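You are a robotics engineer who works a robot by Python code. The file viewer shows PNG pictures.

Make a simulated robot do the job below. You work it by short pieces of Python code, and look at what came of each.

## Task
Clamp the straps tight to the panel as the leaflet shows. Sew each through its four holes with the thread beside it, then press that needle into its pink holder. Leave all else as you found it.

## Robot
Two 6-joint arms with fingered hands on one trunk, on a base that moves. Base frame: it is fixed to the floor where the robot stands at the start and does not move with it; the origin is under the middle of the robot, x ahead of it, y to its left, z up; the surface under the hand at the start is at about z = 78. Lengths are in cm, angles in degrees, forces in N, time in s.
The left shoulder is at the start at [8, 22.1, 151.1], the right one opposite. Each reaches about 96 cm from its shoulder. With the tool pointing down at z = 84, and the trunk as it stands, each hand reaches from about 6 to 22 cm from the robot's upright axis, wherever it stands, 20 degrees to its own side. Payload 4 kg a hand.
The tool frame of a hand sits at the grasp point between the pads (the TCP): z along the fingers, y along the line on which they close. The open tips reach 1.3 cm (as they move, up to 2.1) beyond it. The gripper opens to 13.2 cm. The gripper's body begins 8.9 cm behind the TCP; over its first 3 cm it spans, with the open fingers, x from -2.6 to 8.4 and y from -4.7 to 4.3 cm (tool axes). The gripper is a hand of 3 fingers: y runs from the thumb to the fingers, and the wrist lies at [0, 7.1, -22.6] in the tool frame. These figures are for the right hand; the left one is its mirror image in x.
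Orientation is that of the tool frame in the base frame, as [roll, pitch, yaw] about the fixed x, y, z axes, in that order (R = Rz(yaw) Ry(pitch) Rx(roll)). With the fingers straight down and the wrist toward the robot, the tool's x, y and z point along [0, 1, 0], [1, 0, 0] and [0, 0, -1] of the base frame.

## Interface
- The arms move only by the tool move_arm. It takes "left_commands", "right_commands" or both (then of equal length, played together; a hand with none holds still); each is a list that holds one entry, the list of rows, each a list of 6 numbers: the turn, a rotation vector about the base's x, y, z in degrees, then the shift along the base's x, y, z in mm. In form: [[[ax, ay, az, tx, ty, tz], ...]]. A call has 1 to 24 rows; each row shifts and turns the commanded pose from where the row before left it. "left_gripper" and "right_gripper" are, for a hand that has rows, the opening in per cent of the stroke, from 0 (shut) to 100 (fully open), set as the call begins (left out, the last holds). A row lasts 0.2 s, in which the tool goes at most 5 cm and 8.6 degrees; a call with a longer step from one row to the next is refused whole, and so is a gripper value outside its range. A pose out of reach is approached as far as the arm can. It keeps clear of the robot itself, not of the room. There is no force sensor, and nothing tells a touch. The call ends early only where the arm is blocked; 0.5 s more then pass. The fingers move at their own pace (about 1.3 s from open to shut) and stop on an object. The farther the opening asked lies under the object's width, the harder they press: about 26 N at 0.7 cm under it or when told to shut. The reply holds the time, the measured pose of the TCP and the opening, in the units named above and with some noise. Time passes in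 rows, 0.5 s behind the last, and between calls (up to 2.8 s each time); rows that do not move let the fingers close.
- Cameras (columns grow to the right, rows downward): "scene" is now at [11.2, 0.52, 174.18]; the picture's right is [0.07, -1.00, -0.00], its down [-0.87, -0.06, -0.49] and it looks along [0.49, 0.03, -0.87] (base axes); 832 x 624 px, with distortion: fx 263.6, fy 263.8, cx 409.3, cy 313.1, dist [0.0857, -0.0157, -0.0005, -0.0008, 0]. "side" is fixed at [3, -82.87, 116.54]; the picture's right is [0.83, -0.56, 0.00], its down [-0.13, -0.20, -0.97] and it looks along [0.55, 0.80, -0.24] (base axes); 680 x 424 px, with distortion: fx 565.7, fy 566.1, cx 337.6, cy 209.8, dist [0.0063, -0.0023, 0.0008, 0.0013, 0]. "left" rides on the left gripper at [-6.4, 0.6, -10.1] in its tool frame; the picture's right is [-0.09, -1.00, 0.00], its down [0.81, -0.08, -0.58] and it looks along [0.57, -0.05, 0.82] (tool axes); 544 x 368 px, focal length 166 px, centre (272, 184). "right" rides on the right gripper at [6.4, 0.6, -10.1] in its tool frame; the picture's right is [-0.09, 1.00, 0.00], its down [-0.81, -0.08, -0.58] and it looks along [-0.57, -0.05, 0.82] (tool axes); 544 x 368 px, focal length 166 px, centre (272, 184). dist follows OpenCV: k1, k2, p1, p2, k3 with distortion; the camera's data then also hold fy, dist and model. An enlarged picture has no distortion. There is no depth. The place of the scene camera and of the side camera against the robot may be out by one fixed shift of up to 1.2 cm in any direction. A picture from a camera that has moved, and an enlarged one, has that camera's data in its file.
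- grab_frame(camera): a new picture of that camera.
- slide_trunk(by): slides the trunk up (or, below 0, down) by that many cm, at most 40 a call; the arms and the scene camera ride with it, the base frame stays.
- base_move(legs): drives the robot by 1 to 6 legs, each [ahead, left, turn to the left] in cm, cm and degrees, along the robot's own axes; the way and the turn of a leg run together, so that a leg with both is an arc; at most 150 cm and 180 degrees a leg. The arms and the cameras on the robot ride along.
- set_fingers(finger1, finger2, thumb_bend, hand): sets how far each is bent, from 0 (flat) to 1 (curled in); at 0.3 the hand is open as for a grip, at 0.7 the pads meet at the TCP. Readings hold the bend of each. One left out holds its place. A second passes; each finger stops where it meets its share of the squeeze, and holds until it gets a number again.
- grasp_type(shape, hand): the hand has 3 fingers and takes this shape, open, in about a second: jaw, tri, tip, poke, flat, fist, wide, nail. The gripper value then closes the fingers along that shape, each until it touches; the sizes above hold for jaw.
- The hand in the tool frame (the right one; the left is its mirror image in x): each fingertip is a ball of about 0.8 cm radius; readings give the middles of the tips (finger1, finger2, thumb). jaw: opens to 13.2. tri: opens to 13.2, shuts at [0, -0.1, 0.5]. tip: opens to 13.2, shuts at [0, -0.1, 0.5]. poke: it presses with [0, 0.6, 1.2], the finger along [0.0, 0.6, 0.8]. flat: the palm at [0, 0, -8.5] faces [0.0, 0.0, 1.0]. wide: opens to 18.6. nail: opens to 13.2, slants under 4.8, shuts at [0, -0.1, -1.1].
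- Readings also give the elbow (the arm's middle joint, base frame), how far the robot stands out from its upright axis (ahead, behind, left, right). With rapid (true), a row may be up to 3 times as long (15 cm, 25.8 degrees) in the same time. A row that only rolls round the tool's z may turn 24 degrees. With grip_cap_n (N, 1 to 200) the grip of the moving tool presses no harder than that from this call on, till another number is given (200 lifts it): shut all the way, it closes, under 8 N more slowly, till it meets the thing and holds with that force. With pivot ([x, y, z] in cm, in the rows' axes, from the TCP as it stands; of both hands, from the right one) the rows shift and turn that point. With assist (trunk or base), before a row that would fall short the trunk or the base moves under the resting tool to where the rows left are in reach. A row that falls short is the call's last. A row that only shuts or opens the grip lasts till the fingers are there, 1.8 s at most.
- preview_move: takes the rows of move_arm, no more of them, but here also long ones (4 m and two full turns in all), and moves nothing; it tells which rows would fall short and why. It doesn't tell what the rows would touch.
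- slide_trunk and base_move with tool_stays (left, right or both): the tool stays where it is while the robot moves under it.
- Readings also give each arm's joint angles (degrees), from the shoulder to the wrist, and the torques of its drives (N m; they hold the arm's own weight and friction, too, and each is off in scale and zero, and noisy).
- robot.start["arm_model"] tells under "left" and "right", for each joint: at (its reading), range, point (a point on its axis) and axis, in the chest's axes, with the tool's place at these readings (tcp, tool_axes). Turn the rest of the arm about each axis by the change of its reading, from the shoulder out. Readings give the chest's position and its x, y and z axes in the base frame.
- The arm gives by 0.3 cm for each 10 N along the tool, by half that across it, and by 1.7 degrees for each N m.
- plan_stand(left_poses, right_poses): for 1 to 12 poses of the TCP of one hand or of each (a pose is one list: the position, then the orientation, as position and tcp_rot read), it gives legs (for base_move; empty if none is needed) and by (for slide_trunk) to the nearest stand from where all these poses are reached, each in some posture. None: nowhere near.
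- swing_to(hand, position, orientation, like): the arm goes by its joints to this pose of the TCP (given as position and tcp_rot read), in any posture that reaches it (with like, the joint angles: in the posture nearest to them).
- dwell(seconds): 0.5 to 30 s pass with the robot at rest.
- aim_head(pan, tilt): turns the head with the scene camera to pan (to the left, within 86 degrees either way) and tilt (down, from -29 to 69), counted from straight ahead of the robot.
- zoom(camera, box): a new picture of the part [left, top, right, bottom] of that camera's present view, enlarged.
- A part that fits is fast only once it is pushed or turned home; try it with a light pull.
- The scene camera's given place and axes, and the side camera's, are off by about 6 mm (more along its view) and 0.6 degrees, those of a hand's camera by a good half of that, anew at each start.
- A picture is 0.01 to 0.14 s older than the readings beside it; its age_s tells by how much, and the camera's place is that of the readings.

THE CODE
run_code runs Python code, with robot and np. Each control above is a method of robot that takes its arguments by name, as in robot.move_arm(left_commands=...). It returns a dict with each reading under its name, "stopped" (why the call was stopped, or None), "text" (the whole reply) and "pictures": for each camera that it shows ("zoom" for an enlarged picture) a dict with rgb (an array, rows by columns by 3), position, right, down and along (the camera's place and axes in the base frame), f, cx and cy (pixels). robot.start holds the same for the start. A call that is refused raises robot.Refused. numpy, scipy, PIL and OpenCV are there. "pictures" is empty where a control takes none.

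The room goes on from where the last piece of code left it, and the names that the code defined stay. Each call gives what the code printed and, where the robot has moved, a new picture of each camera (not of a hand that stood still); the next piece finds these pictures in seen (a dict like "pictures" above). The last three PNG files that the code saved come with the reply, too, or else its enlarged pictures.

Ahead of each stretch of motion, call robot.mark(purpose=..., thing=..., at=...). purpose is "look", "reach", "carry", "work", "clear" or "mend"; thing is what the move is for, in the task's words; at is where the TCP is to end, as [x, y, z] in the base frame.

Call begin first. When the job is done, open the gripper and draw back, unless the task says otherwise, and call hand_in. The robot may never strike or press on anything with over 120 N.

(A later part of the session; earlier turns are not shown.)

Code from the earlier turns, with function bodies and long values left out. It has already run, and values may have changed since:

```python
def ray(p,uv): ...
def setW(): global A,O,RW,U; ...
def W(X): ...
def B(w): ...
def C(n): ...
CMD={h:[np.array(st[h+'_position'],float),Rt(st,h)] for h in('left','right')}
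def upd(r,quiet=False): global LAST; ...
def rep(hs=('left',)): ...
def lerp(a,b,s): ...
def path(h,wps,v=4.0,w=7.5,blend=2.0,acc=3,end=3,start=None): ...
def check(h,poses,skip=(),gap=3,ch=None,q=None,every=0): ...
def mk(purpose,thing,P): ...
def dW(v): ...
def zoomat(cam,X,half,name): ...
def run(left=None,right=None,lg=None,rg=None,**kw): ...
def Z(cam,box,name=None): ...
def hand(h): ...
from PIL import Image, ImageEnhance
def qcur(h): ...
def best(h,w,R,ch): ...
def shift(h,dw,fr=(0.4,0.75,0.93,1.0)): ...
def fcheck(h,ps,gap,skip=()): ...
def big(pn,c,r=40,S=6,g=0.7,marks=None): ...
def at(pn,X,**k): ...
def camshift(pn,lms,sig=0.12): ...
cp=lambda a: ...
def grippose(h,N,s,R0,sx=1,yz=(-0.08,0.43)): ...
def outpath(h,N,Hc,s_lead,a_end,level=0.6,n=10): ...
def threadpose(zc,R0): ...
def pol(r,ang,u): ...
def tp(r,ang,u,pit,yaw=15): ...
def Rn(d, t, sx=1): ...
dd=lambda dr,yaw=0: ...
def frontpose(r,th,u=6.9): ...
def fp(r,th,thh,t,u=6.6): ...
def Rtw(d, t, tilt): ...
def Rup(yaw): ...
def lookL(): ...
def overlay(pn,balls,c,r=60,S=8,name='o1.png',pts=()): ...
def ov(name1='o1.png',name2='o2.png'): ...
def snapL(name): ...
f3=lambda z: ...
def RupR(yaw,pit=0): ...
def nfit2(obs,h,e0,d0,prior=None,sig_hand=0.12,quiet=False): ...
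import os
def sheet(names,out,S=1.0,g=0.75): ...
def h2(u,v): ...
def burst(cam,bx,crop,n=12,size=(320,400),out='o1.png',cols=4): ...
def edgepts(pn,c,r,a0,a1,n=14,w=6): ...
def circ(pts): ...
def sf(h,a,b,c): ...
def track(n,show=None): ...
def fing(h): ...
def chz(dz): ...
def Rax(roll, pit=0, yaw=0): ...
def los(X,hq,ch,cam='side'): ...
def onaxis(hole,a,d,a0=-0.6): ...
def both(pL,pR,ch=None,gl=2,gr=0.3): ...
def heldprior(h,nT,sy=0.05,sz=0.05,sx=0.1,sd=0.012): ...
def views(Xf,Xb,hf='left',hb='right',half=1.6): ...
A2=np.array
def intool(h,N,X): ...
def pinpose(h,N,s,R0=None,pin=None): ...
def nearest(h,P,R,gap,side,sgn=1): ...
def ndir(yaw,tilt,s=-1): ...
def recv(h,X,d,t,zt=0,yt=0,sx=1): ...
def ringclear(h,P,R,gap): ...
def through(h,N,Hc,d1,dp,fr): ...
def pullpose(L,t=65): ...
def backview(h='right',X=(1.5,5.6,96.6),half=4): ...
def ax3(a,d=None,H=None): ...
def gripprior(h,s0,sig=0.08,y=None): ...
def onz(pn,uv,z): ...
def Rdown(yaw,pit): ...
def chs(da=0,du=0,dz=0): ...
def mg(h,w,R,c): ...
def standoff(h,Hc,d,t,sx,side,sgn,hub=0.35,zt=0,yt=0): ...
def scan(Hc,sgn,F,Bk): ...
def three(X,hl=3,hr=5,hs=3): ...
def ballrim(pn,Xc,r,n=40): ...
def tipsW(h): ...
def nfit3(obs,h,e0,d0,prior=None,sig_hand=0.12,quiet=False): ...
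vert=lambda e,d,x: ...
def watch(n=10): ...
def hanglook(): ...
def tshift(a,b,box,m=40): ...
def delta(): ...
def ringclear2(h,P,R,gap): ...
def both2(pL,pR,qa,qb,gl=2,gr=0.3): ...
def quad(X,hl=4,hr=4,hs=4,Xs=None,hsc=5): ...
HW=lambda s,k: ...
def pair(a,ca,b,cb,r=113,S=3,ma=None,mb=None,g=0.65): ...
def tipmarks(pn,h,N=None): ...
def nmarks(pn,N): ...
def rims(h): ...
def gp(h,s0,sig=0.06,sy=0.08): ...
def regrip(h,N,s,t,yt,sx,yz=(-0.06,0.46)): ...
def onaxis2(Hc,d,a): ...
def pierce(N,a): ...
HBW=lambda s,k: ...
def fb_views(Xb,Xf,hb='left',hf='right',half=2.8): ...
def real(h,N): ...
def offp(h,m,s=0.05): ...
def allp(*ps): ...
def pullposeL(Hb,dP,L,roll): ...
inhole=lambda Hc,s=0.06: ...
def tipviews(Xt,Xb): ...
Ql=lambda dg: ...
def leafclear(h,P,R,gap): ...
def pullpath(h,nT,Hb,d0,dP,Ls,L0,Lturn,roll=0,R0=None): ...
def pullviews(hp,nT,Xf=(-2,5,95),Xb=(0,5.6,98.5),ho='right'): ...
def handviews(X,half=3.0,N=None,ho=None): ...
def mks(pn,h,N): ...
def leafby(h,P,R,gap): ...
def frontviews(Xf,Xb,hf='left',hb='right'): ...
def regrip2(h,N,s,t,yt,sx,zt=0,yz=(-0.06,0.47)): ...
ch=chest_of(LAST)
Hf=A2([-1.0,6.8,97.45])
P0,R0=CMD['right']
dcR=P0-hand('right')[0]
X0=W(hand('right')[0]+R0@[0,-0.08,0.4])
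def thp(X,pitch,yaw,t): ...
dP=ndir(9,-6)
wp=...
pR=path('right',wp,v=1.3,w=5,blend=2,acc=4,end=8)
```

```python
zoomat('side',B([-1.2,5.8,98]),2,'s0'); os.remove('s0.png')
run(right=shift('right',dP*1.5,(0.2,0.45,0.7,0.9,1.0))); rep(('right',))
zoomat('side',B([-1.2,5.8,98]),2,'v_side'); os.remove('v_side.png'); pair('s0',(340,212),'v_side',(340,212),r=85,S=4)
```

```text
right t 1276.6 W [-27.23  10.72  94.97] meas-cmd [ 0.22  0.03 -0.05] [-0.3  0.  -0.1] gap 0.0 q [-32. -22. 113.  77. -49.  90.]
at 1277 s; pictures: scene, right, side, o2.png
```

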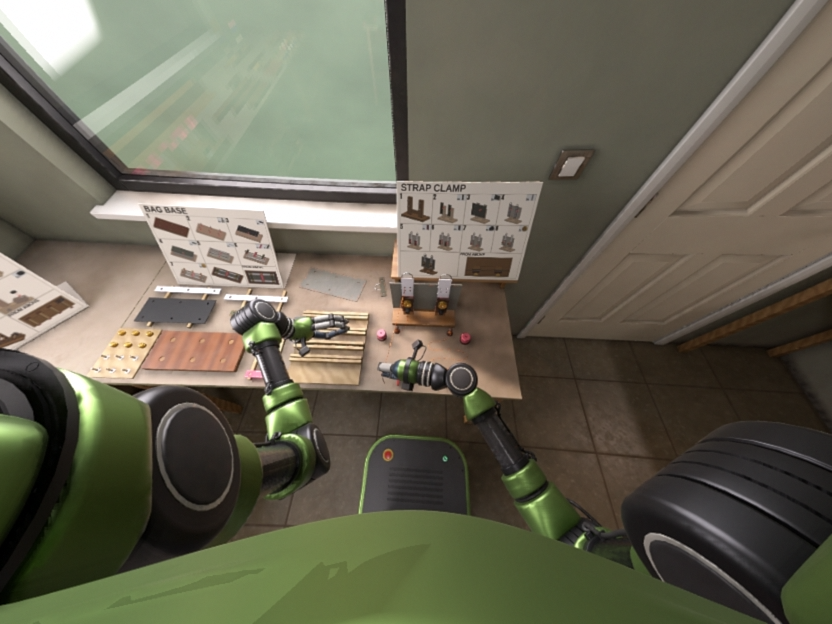

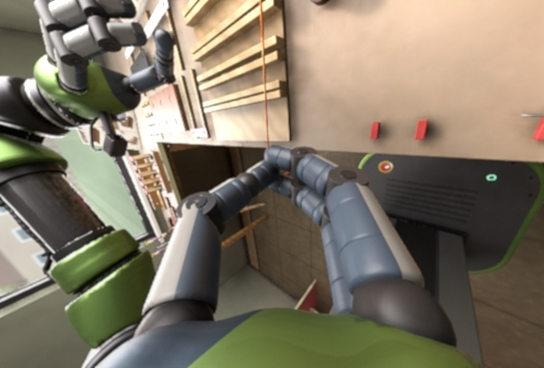

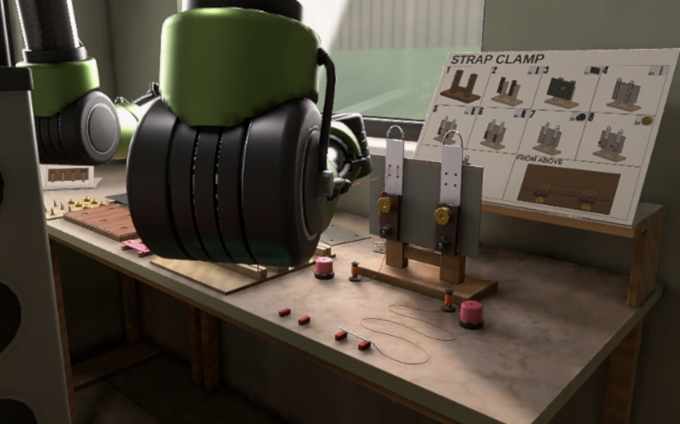

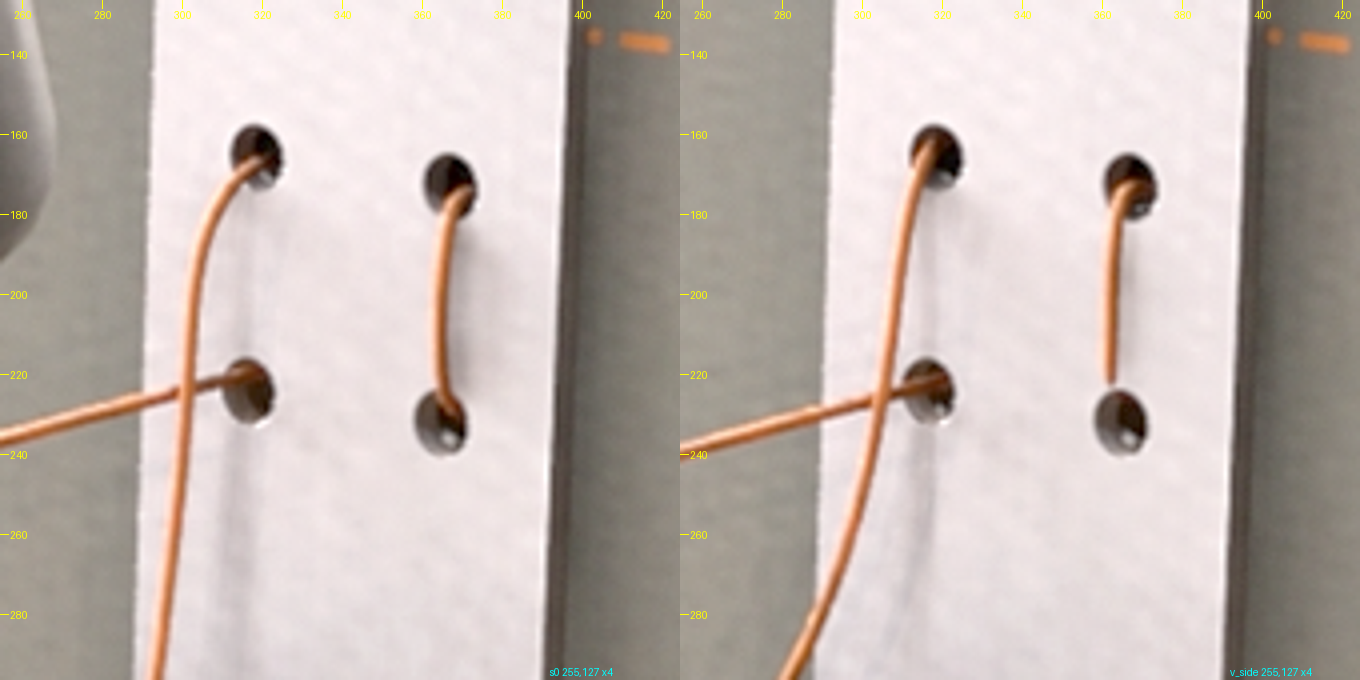

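```python
HL=A2([-9.25,15.5,81.38]); dcR=CMD['right'][0]-hand('right')[0]+dW([0.1,0,0])
Rh=RupR(28,8); Ph=B(HL+[0,0,13.6])-Rh@[-0.0,-0.4,0.4]+dcR; print(best('right',W(Ph),Rh,ch))
P0,R0=CMD['right']
pR=path('right',[(B([-20,12,95.6]),lerp((P0,R0),(Ph,Rh),0.35)[1]),(Ph,Rh)],v=1.3,w=4.5,blend=3,acc=5,end=7); check('right',pR,gap=0,every=4); both2([tuple(CMD['left'])],pR,qcur('left'),qcur('right'),1.6,0)
mk('carry','left needle',Ph); run(right=pR); upd(robot.dwell(seconds=2)); fing('right'); rep(('right',))
def holdviews(H,dz=3.0,half=4.5):
    X=B(H+[0,0,dz]); zoomat('right',X,half,'v_right'); zoomat('left',X,half,'v_left'); zoomat('side',X,half+2,'v_side'); zoomat('scene',X,half+2,'v_scene')
    for n in('v_left','v_right','v_side','v_scene'): os.remove(n+'.png')
    sheet(['v_left','v_right','v_side','v_scene'],'o1.png')
holdviews(HL,5,7)
```

```text
[(62, [-36, -4, 84, 95, -32, -4])]
   0 [-27.2  10.7  95. ] [-31. -21. 113.  78. -49.  89.] [(15.1, 'table', 'tip'), (17.3, 'rack', 'tip')]
   4 [-23.7  11.3  95.3] [-33. -19. 111.  76. -46.  79.] [(15.2, 'table', 'tip'), (16.1, 'rack', 'tip')]
   8 [-19.1  12.3  95.5] [-34. -15. 106.  75. -42.  62.] [(14.1, 'nutL', 'tip'), (14.5, 'holdL', 'tip')]
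   12 [-15.2  13.4  95.4] [-36. -12.  99.  79. -36.  39.] [(10.8, 'nutL', 'tip'), (11.9, 'redL', 'tip')]
   16 [-11.5  14.4  95.2] [-36.  -7.  90.  88. -33.  12.] [(8.3, 'nutL', 'tip'), (9.0, 'redL', 'tip')]
   20 [-9.5 15.  95.1] [-36.  -4.  84.  95. -32.  -4.] [(6.8, 'nutL', 'tip'), (7.6, 'redL', 'tip')]
right 22 rows; ikerr 0.0 joint margin (np.float64(34.2), 0, array([-31., -21., 113.,  78., -49.,  89.])) max step 7 end q [-36.  -4.  83.  95. -32.  -5.] 
   clear [(6.7, 'nutL', 'tip', 21), (7.5, 'redL', 'tip', 21), (7.7, 'pan', 'tip', 21), (12.3, 'holdL', 'tip', 12)]
arms (np.float64(4.8), 'tip', 'finger') [14.8, 14.4, 13.9, 13.1, 12.2, 11.4, 10.6, 9.9, 9.2, 8.6, 8.0, 7.5, 7.1, 6.7, 6.2, 5.8, 5.5, 5.2, 5.0, 4.9, 4.9, 4.8] 
 hands [14.8, 14.4, 13.8, 13.0, 12.1, 11.2, 10.4, 9.7, 9.1, 8.5, 8.1, 7.6, 7.2, 6.8, 6.2, 5.7, 5.3, 5.0, 4.9, 4.9, 4.8, 4.8]
right t 1286.8 [[1.19, 0.22, 0.43], [-1.2, 0.21, 0.49], [-0.03, -0.35, 0.26]] D 0.56
right t 1286.8 W [-9.3  14.93 95.09] meas-cmd [ 0.11 -0.07 -0.02] [-0.1  0.3 -0.1] gap 0.0 q [-36.  -4.  84.  95. -32.  -4.]
at 1287 s; pictures: scene, right, side, o1.png
```

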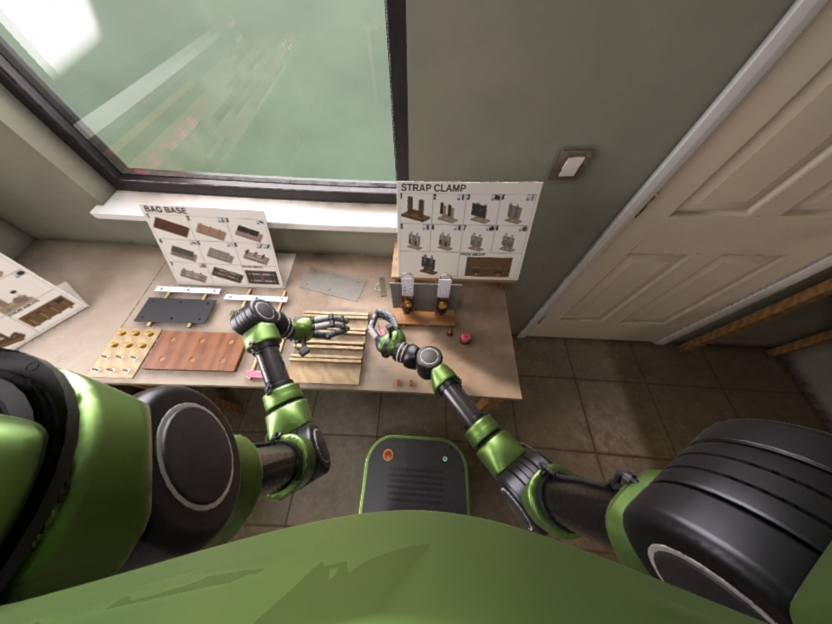

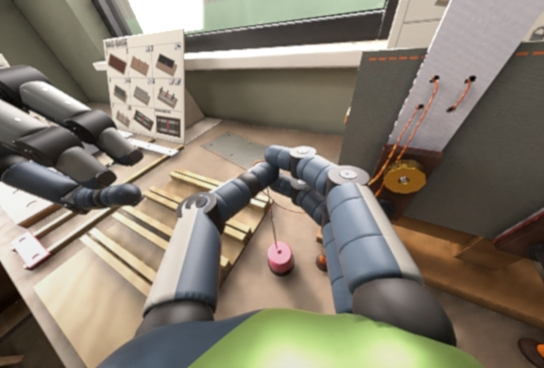

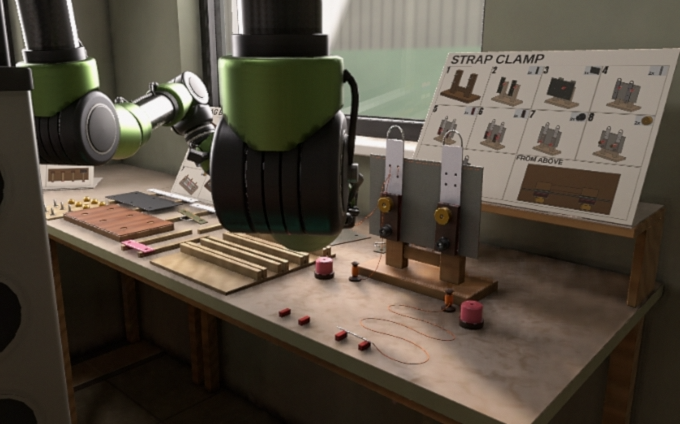

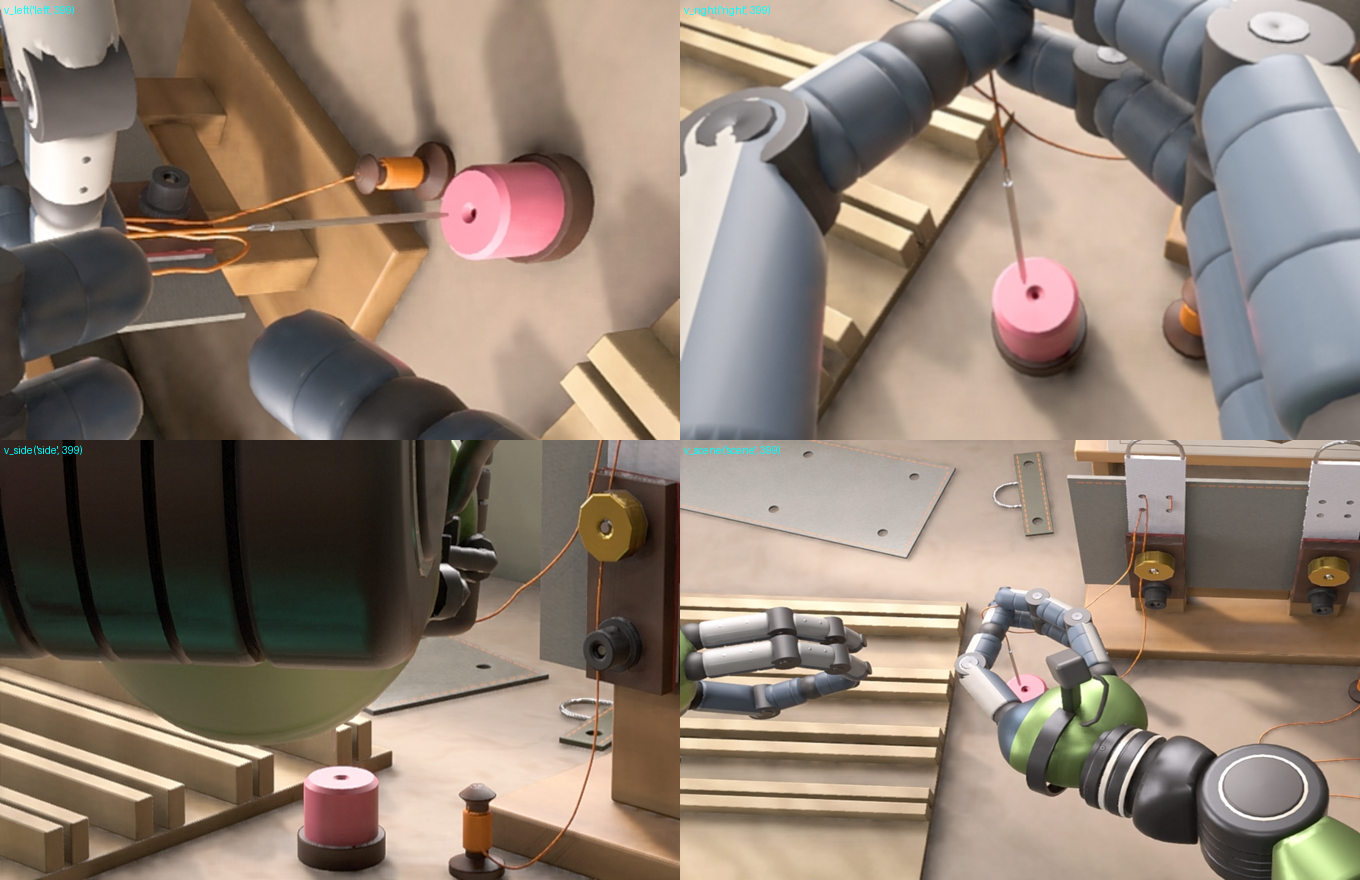

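```python
def tipshots(H,n=3,dz=0.7,r=56,S=4):
    im=Image.new('RGB',(2*r*S*n,2*r*S*2))
    for i in range(n):
        for j,c in enumerate(('left','right')):
            zoomat(c,B(H+[0,0,dz]),2,'t_%s%d'%(c,i)); os.remove('t_%s%d.png'%(c,i)); im.paste(at('t_%s%d'%(c,i),B(H+[0,0,dz]),r=r,S=S),(2*r*S*i,2*r*S*j))
    im.save('o2.png')
tipshots(HL)
```

```text
at 1287 s; pictures: o2.png
```

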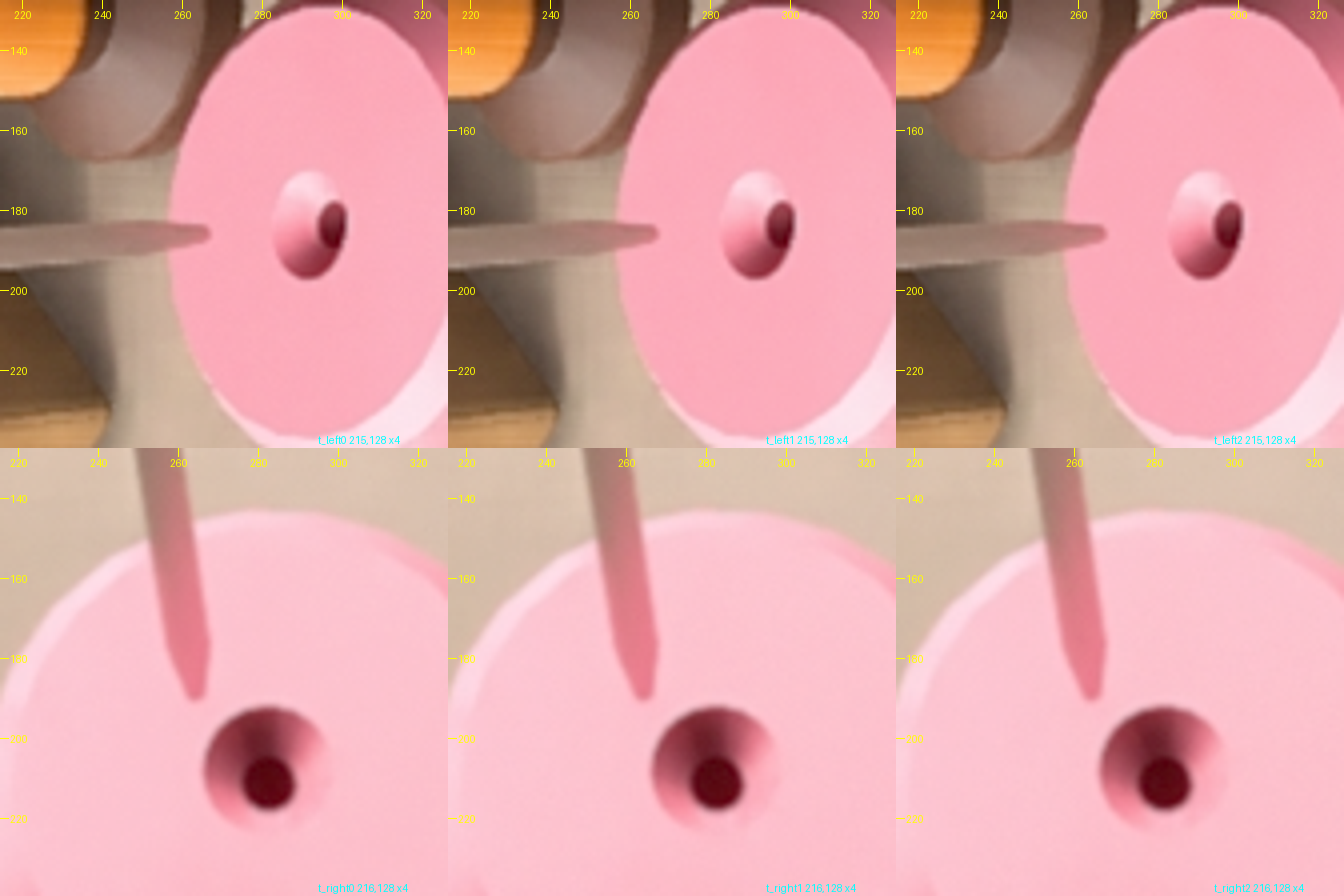

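```python
def tri2(pa,ua,pb,ub):
    o1,d1=ray(C(pa),ua); o2,d2=ray(C(pb),ub); M=np.c_[d1,-d2]; t=np.linalg.lstsq(M,o2-o1,rcond=None)[0]; X1,X2=o1+t[0]*d1,o2+t[1]*d2; return W((X1+X2)/2),round(float(np.linalg.norm(X1-X2)),2)
tp=tri2('t_left0',(267,185.5),'t_right0',(264.3,190)); fu=tri2('t_left0',(292,183.5),'t_right0',(282.7,207.7)); bo=tri2('t_left0',(297.8,183.5),'t_right0',(282.5,211.2)); print(tp,fu,bo,tp[0]-fu[0])
```

```text
(array([-9.41, 15.58, 82.31]), 0.22) (array([-9.18, 15.33, 81.19]), 0.2) (array([-9.18, 15.35, 81.  ]), 0.2) [-0.23  0.25  1.12]
at 1287 s; pictures: none, as the robot has not moved
```

```python
run(right=shift('right',[0.23,-0.25,-0.85],(0.1,0.3,0.55,0.78,0.93,1.0))); rep(('right',))
tipshots(HL,n=3,dz=0.4)
```

```text
right t 1288.2 W [-9.16 14.74 94.23] meas-cmd [ 0.02 -0.01 -0.03] [-0.1  0.3 -0.1] gap 0.0 q [-36.  -4.  83.  97. -32.  -6.]
at 1288 s; pictures: scene, right, side, o2.png
```

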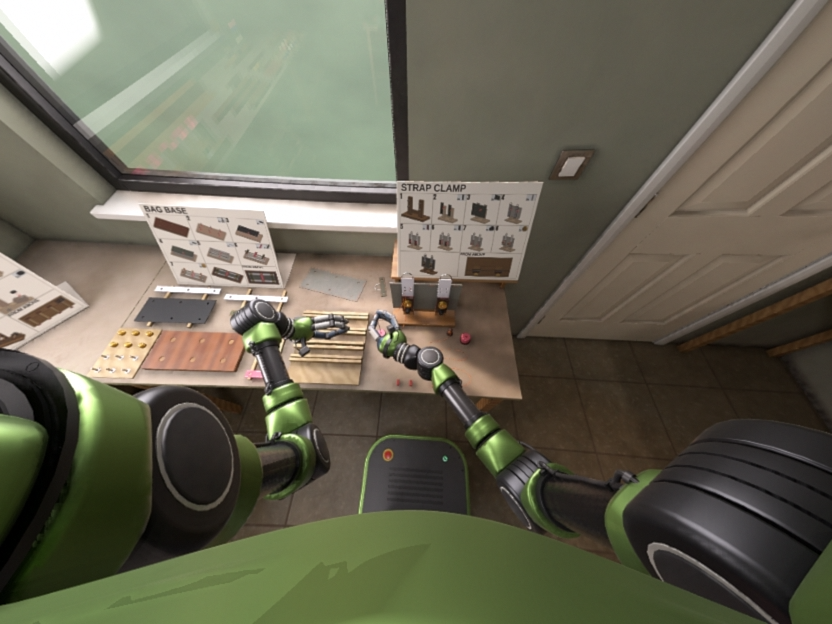

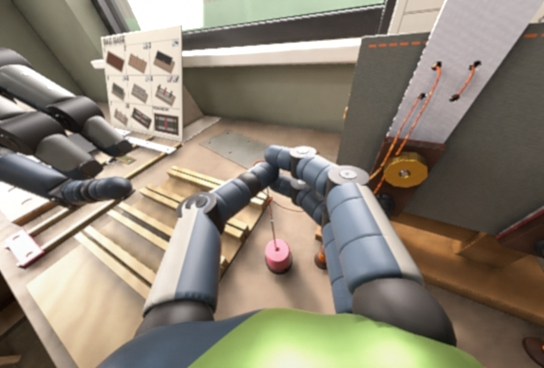

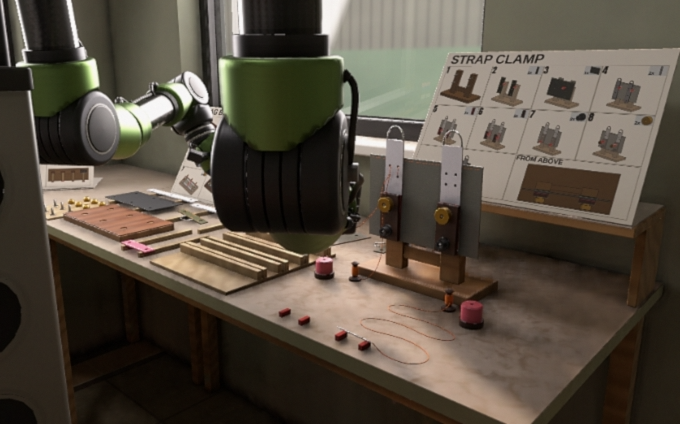

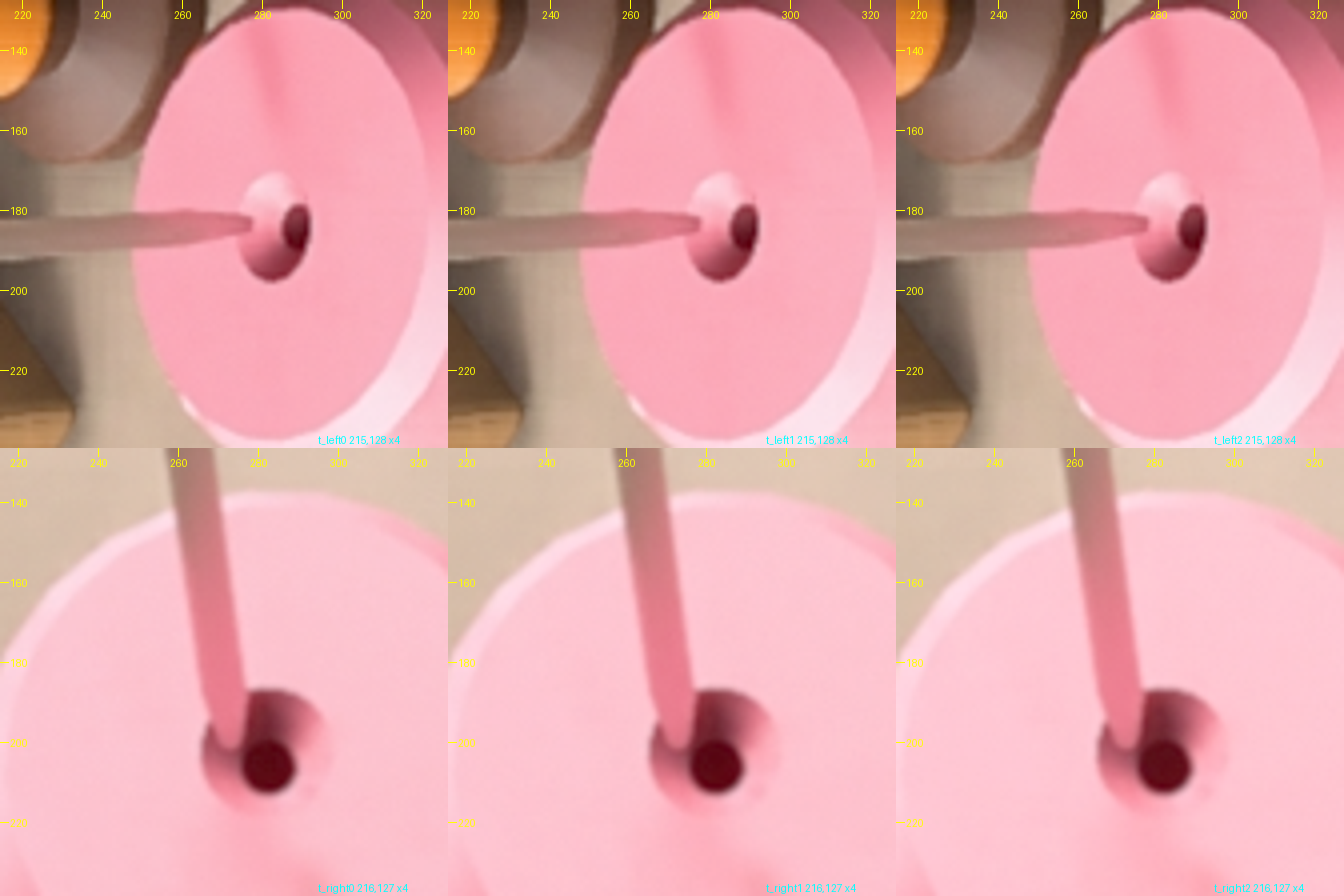

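```python
tp=tri2('t_left0',(278,183.3),'t_right0',(273,201)); fu=tri2('t_left0',(283,183.8),'t_right0',(282.3,202.5)); dv=tp[0]-fu[0]; print(dv)
P,R=CMD['right']; g0=(P+dW([-dv[0],-dv[1],-0.3]),R); g1=(g0[0]+[0,0,-1.4],R)
run(right=[lerp((P,R),g0,0.5),g0]+[lerp(g0,g1,f) for f in(0.12,0.28,0.46,0.64,0.82,0.95,1.0)]); rep(('right',))
tipshots(HL,n=1,dz=0.4); holdviews(HL,5,7)
```

```text
[-0.16  0.12  0.33]
right t 1290.4 W [-8.95 14.65 92.57] meas-cmd [0.07 0.02 0.01] [-0.1  0.3 -0.1] gap 0.0 q [-35.  -3.  78. 101. -33. -12.]
at 1292 s; pictures: scene, right, side, o2.png, o1.png
```

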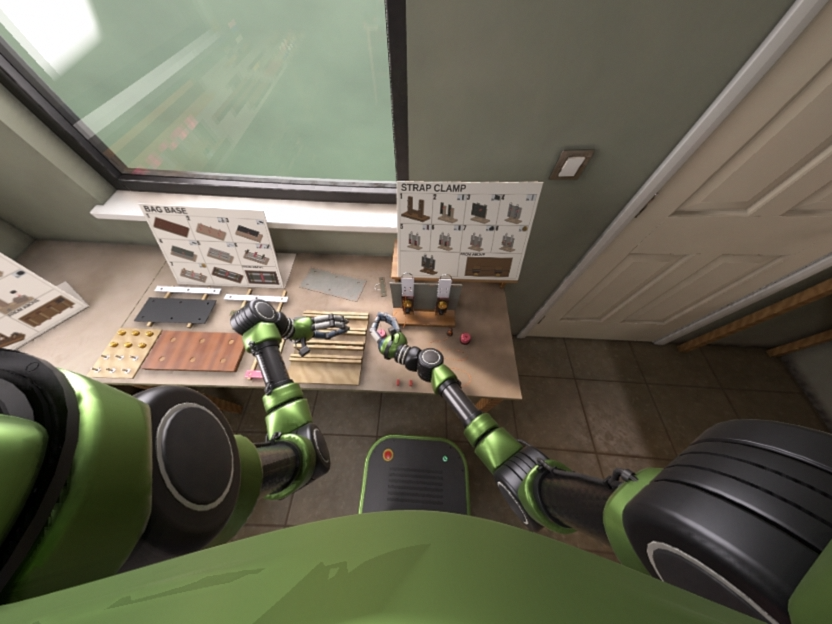

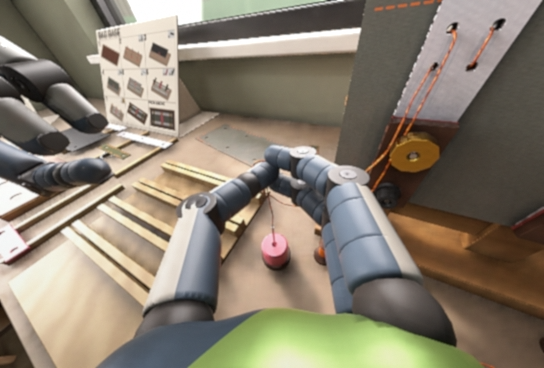

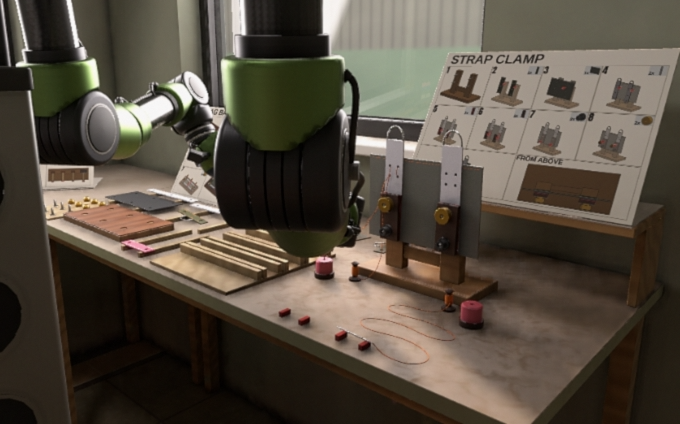

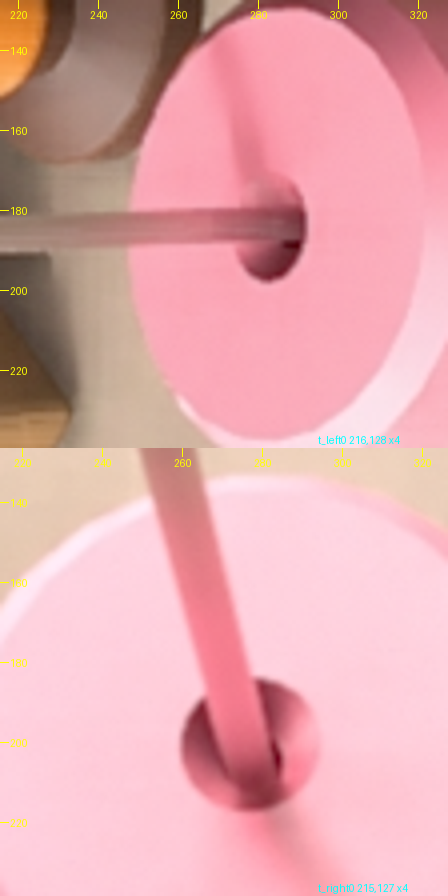

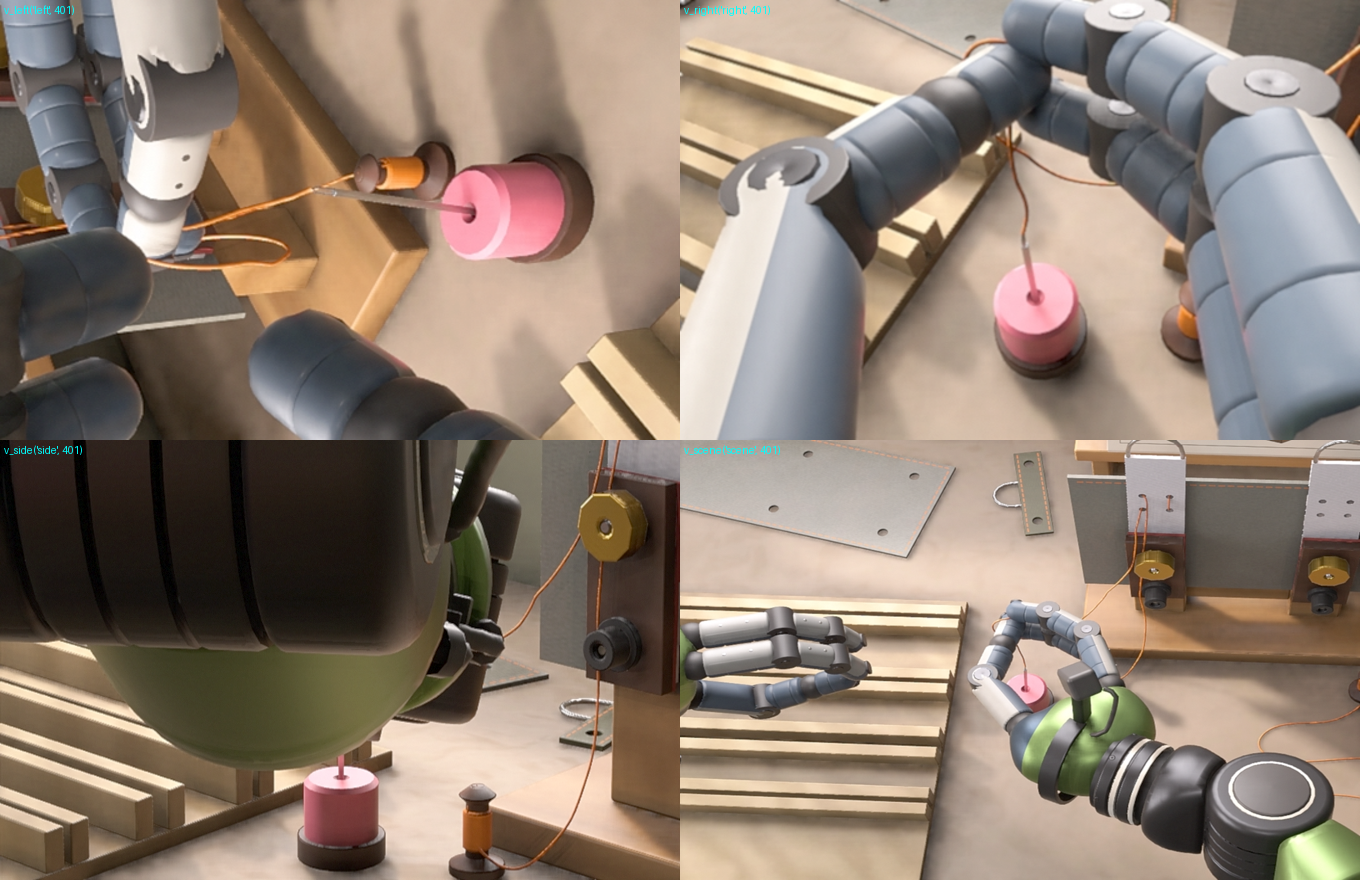

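```python
X=B(HL+[0,0,4]); zoomat('right',X,3.5,'v_right'); zoomat('left',X,3.5,'v_left'); os.remove('v_left.png'); os.remove('v_right.png')
im=Image.new('RGB',(1360,680)); im.paste(big('v_left',(272,184),r=170,S=2),(0,0)); im.paste(big('v_right',(272,184),r=113,S=3),(680,0)); im.save('o2.png')
```

```text
at 1296 s; pictures: o2.png
```

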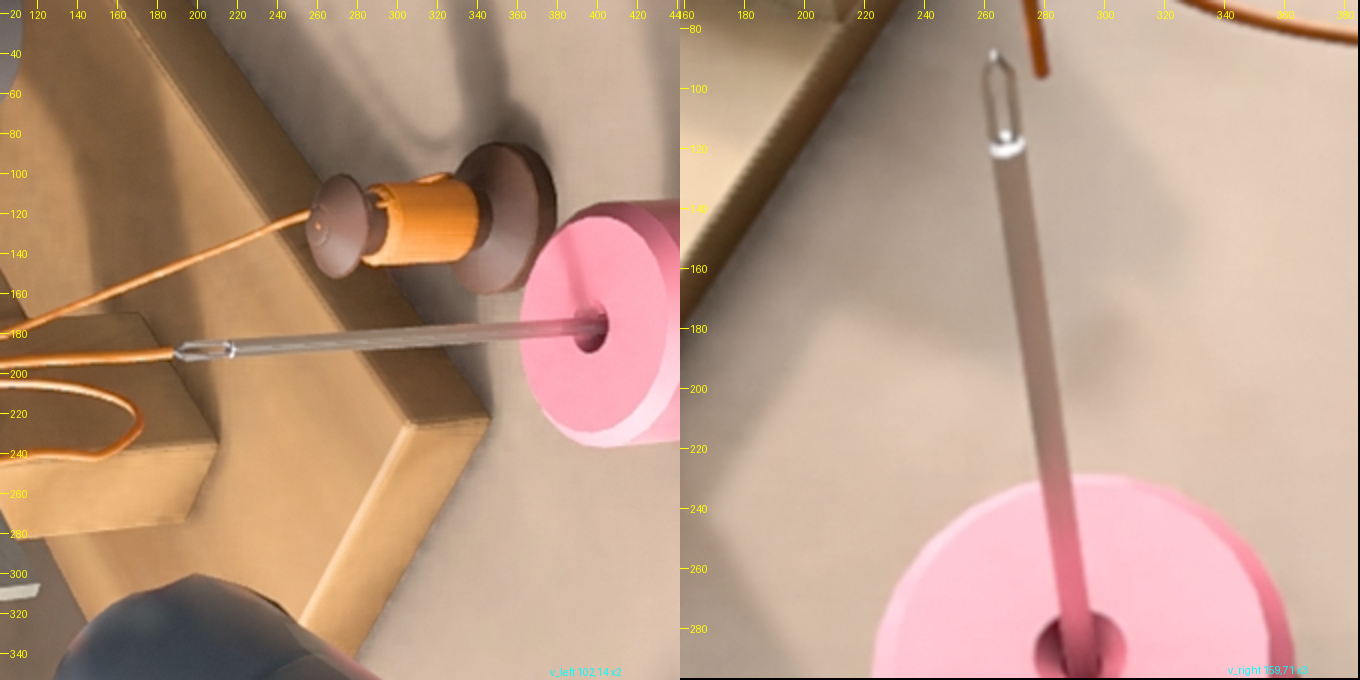

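```python
ey=tri2('v_left',(188.5,190),'v_right',(263,87.5)); fu=tri2('v_left',(395.7,178),'v_right',(292,289)); print(ey,fu,ey[0]-fu[0])
im=Image.new('RGB',(1360,900))
for i in range(4):
    for j,c in enumerate(('left','right')):
        zoomat(c,B(HL+[0,0,6]),4,'t_'+c); os.remove('t_%s.png'%c); im.paste(big('t_'+c,(272,184),r=170,S=1),(340*i,340*j))
im.crop((0,0,1360,680)).save('o2.png')
```

```text
(array([-9.09, 15.52, 87.89]), 0.34) (array([-9.22, 15.44, 81.31]), 0.21) [0.14 0.08 6.58]
at 1301 s; pictures: o2.png
```

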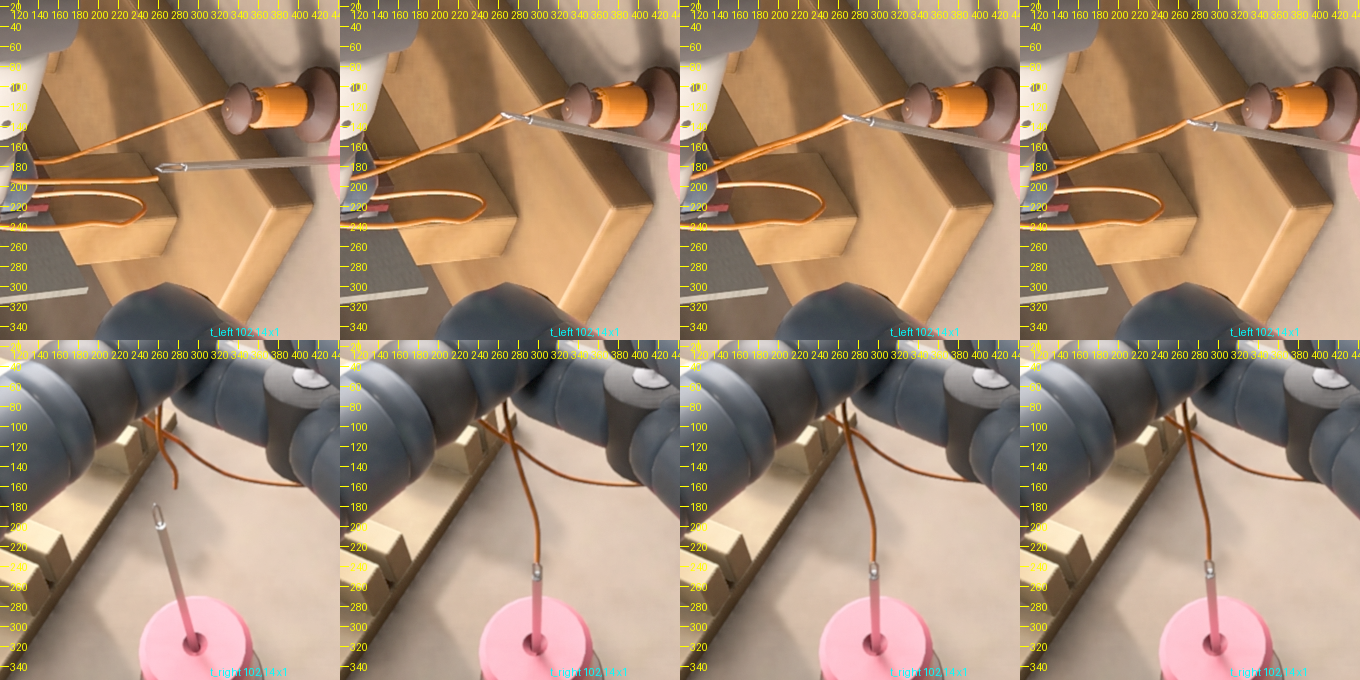

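```python
run(right=shift('right',[0,0,0.65],(0.3,0.7,1.0))); rep(('right',))
def sway(H,n=4,dz=6,out='o2.png'):
    im=Image.new('RGB',(340*n,680))
    for i in range(n):
        for j,c in enumerate(('left','right')):
            zoomat(c,B(H+[0,0,dz]),4.5,'t_'+c); os.remove('t_%s.png'%c); im.paste(big('t_'+c,(272,184),r=170,S=1),(340*i,340*j))
    im.save(out)
sway(HL,dz=5); sway(HL,dz=5,out='o3.png')
```

```text
right t 1305.4 W [-8.88 14.64 93.17] meas-cmd [ 0.13  0.01 -0.04] [-0.1  0.3 -0.1] gap 0.0 q [-35.  -3.  80.  99. -33. -10.]
at 1313 s; pictures: scene, right, side, o2.png, o3.png
```

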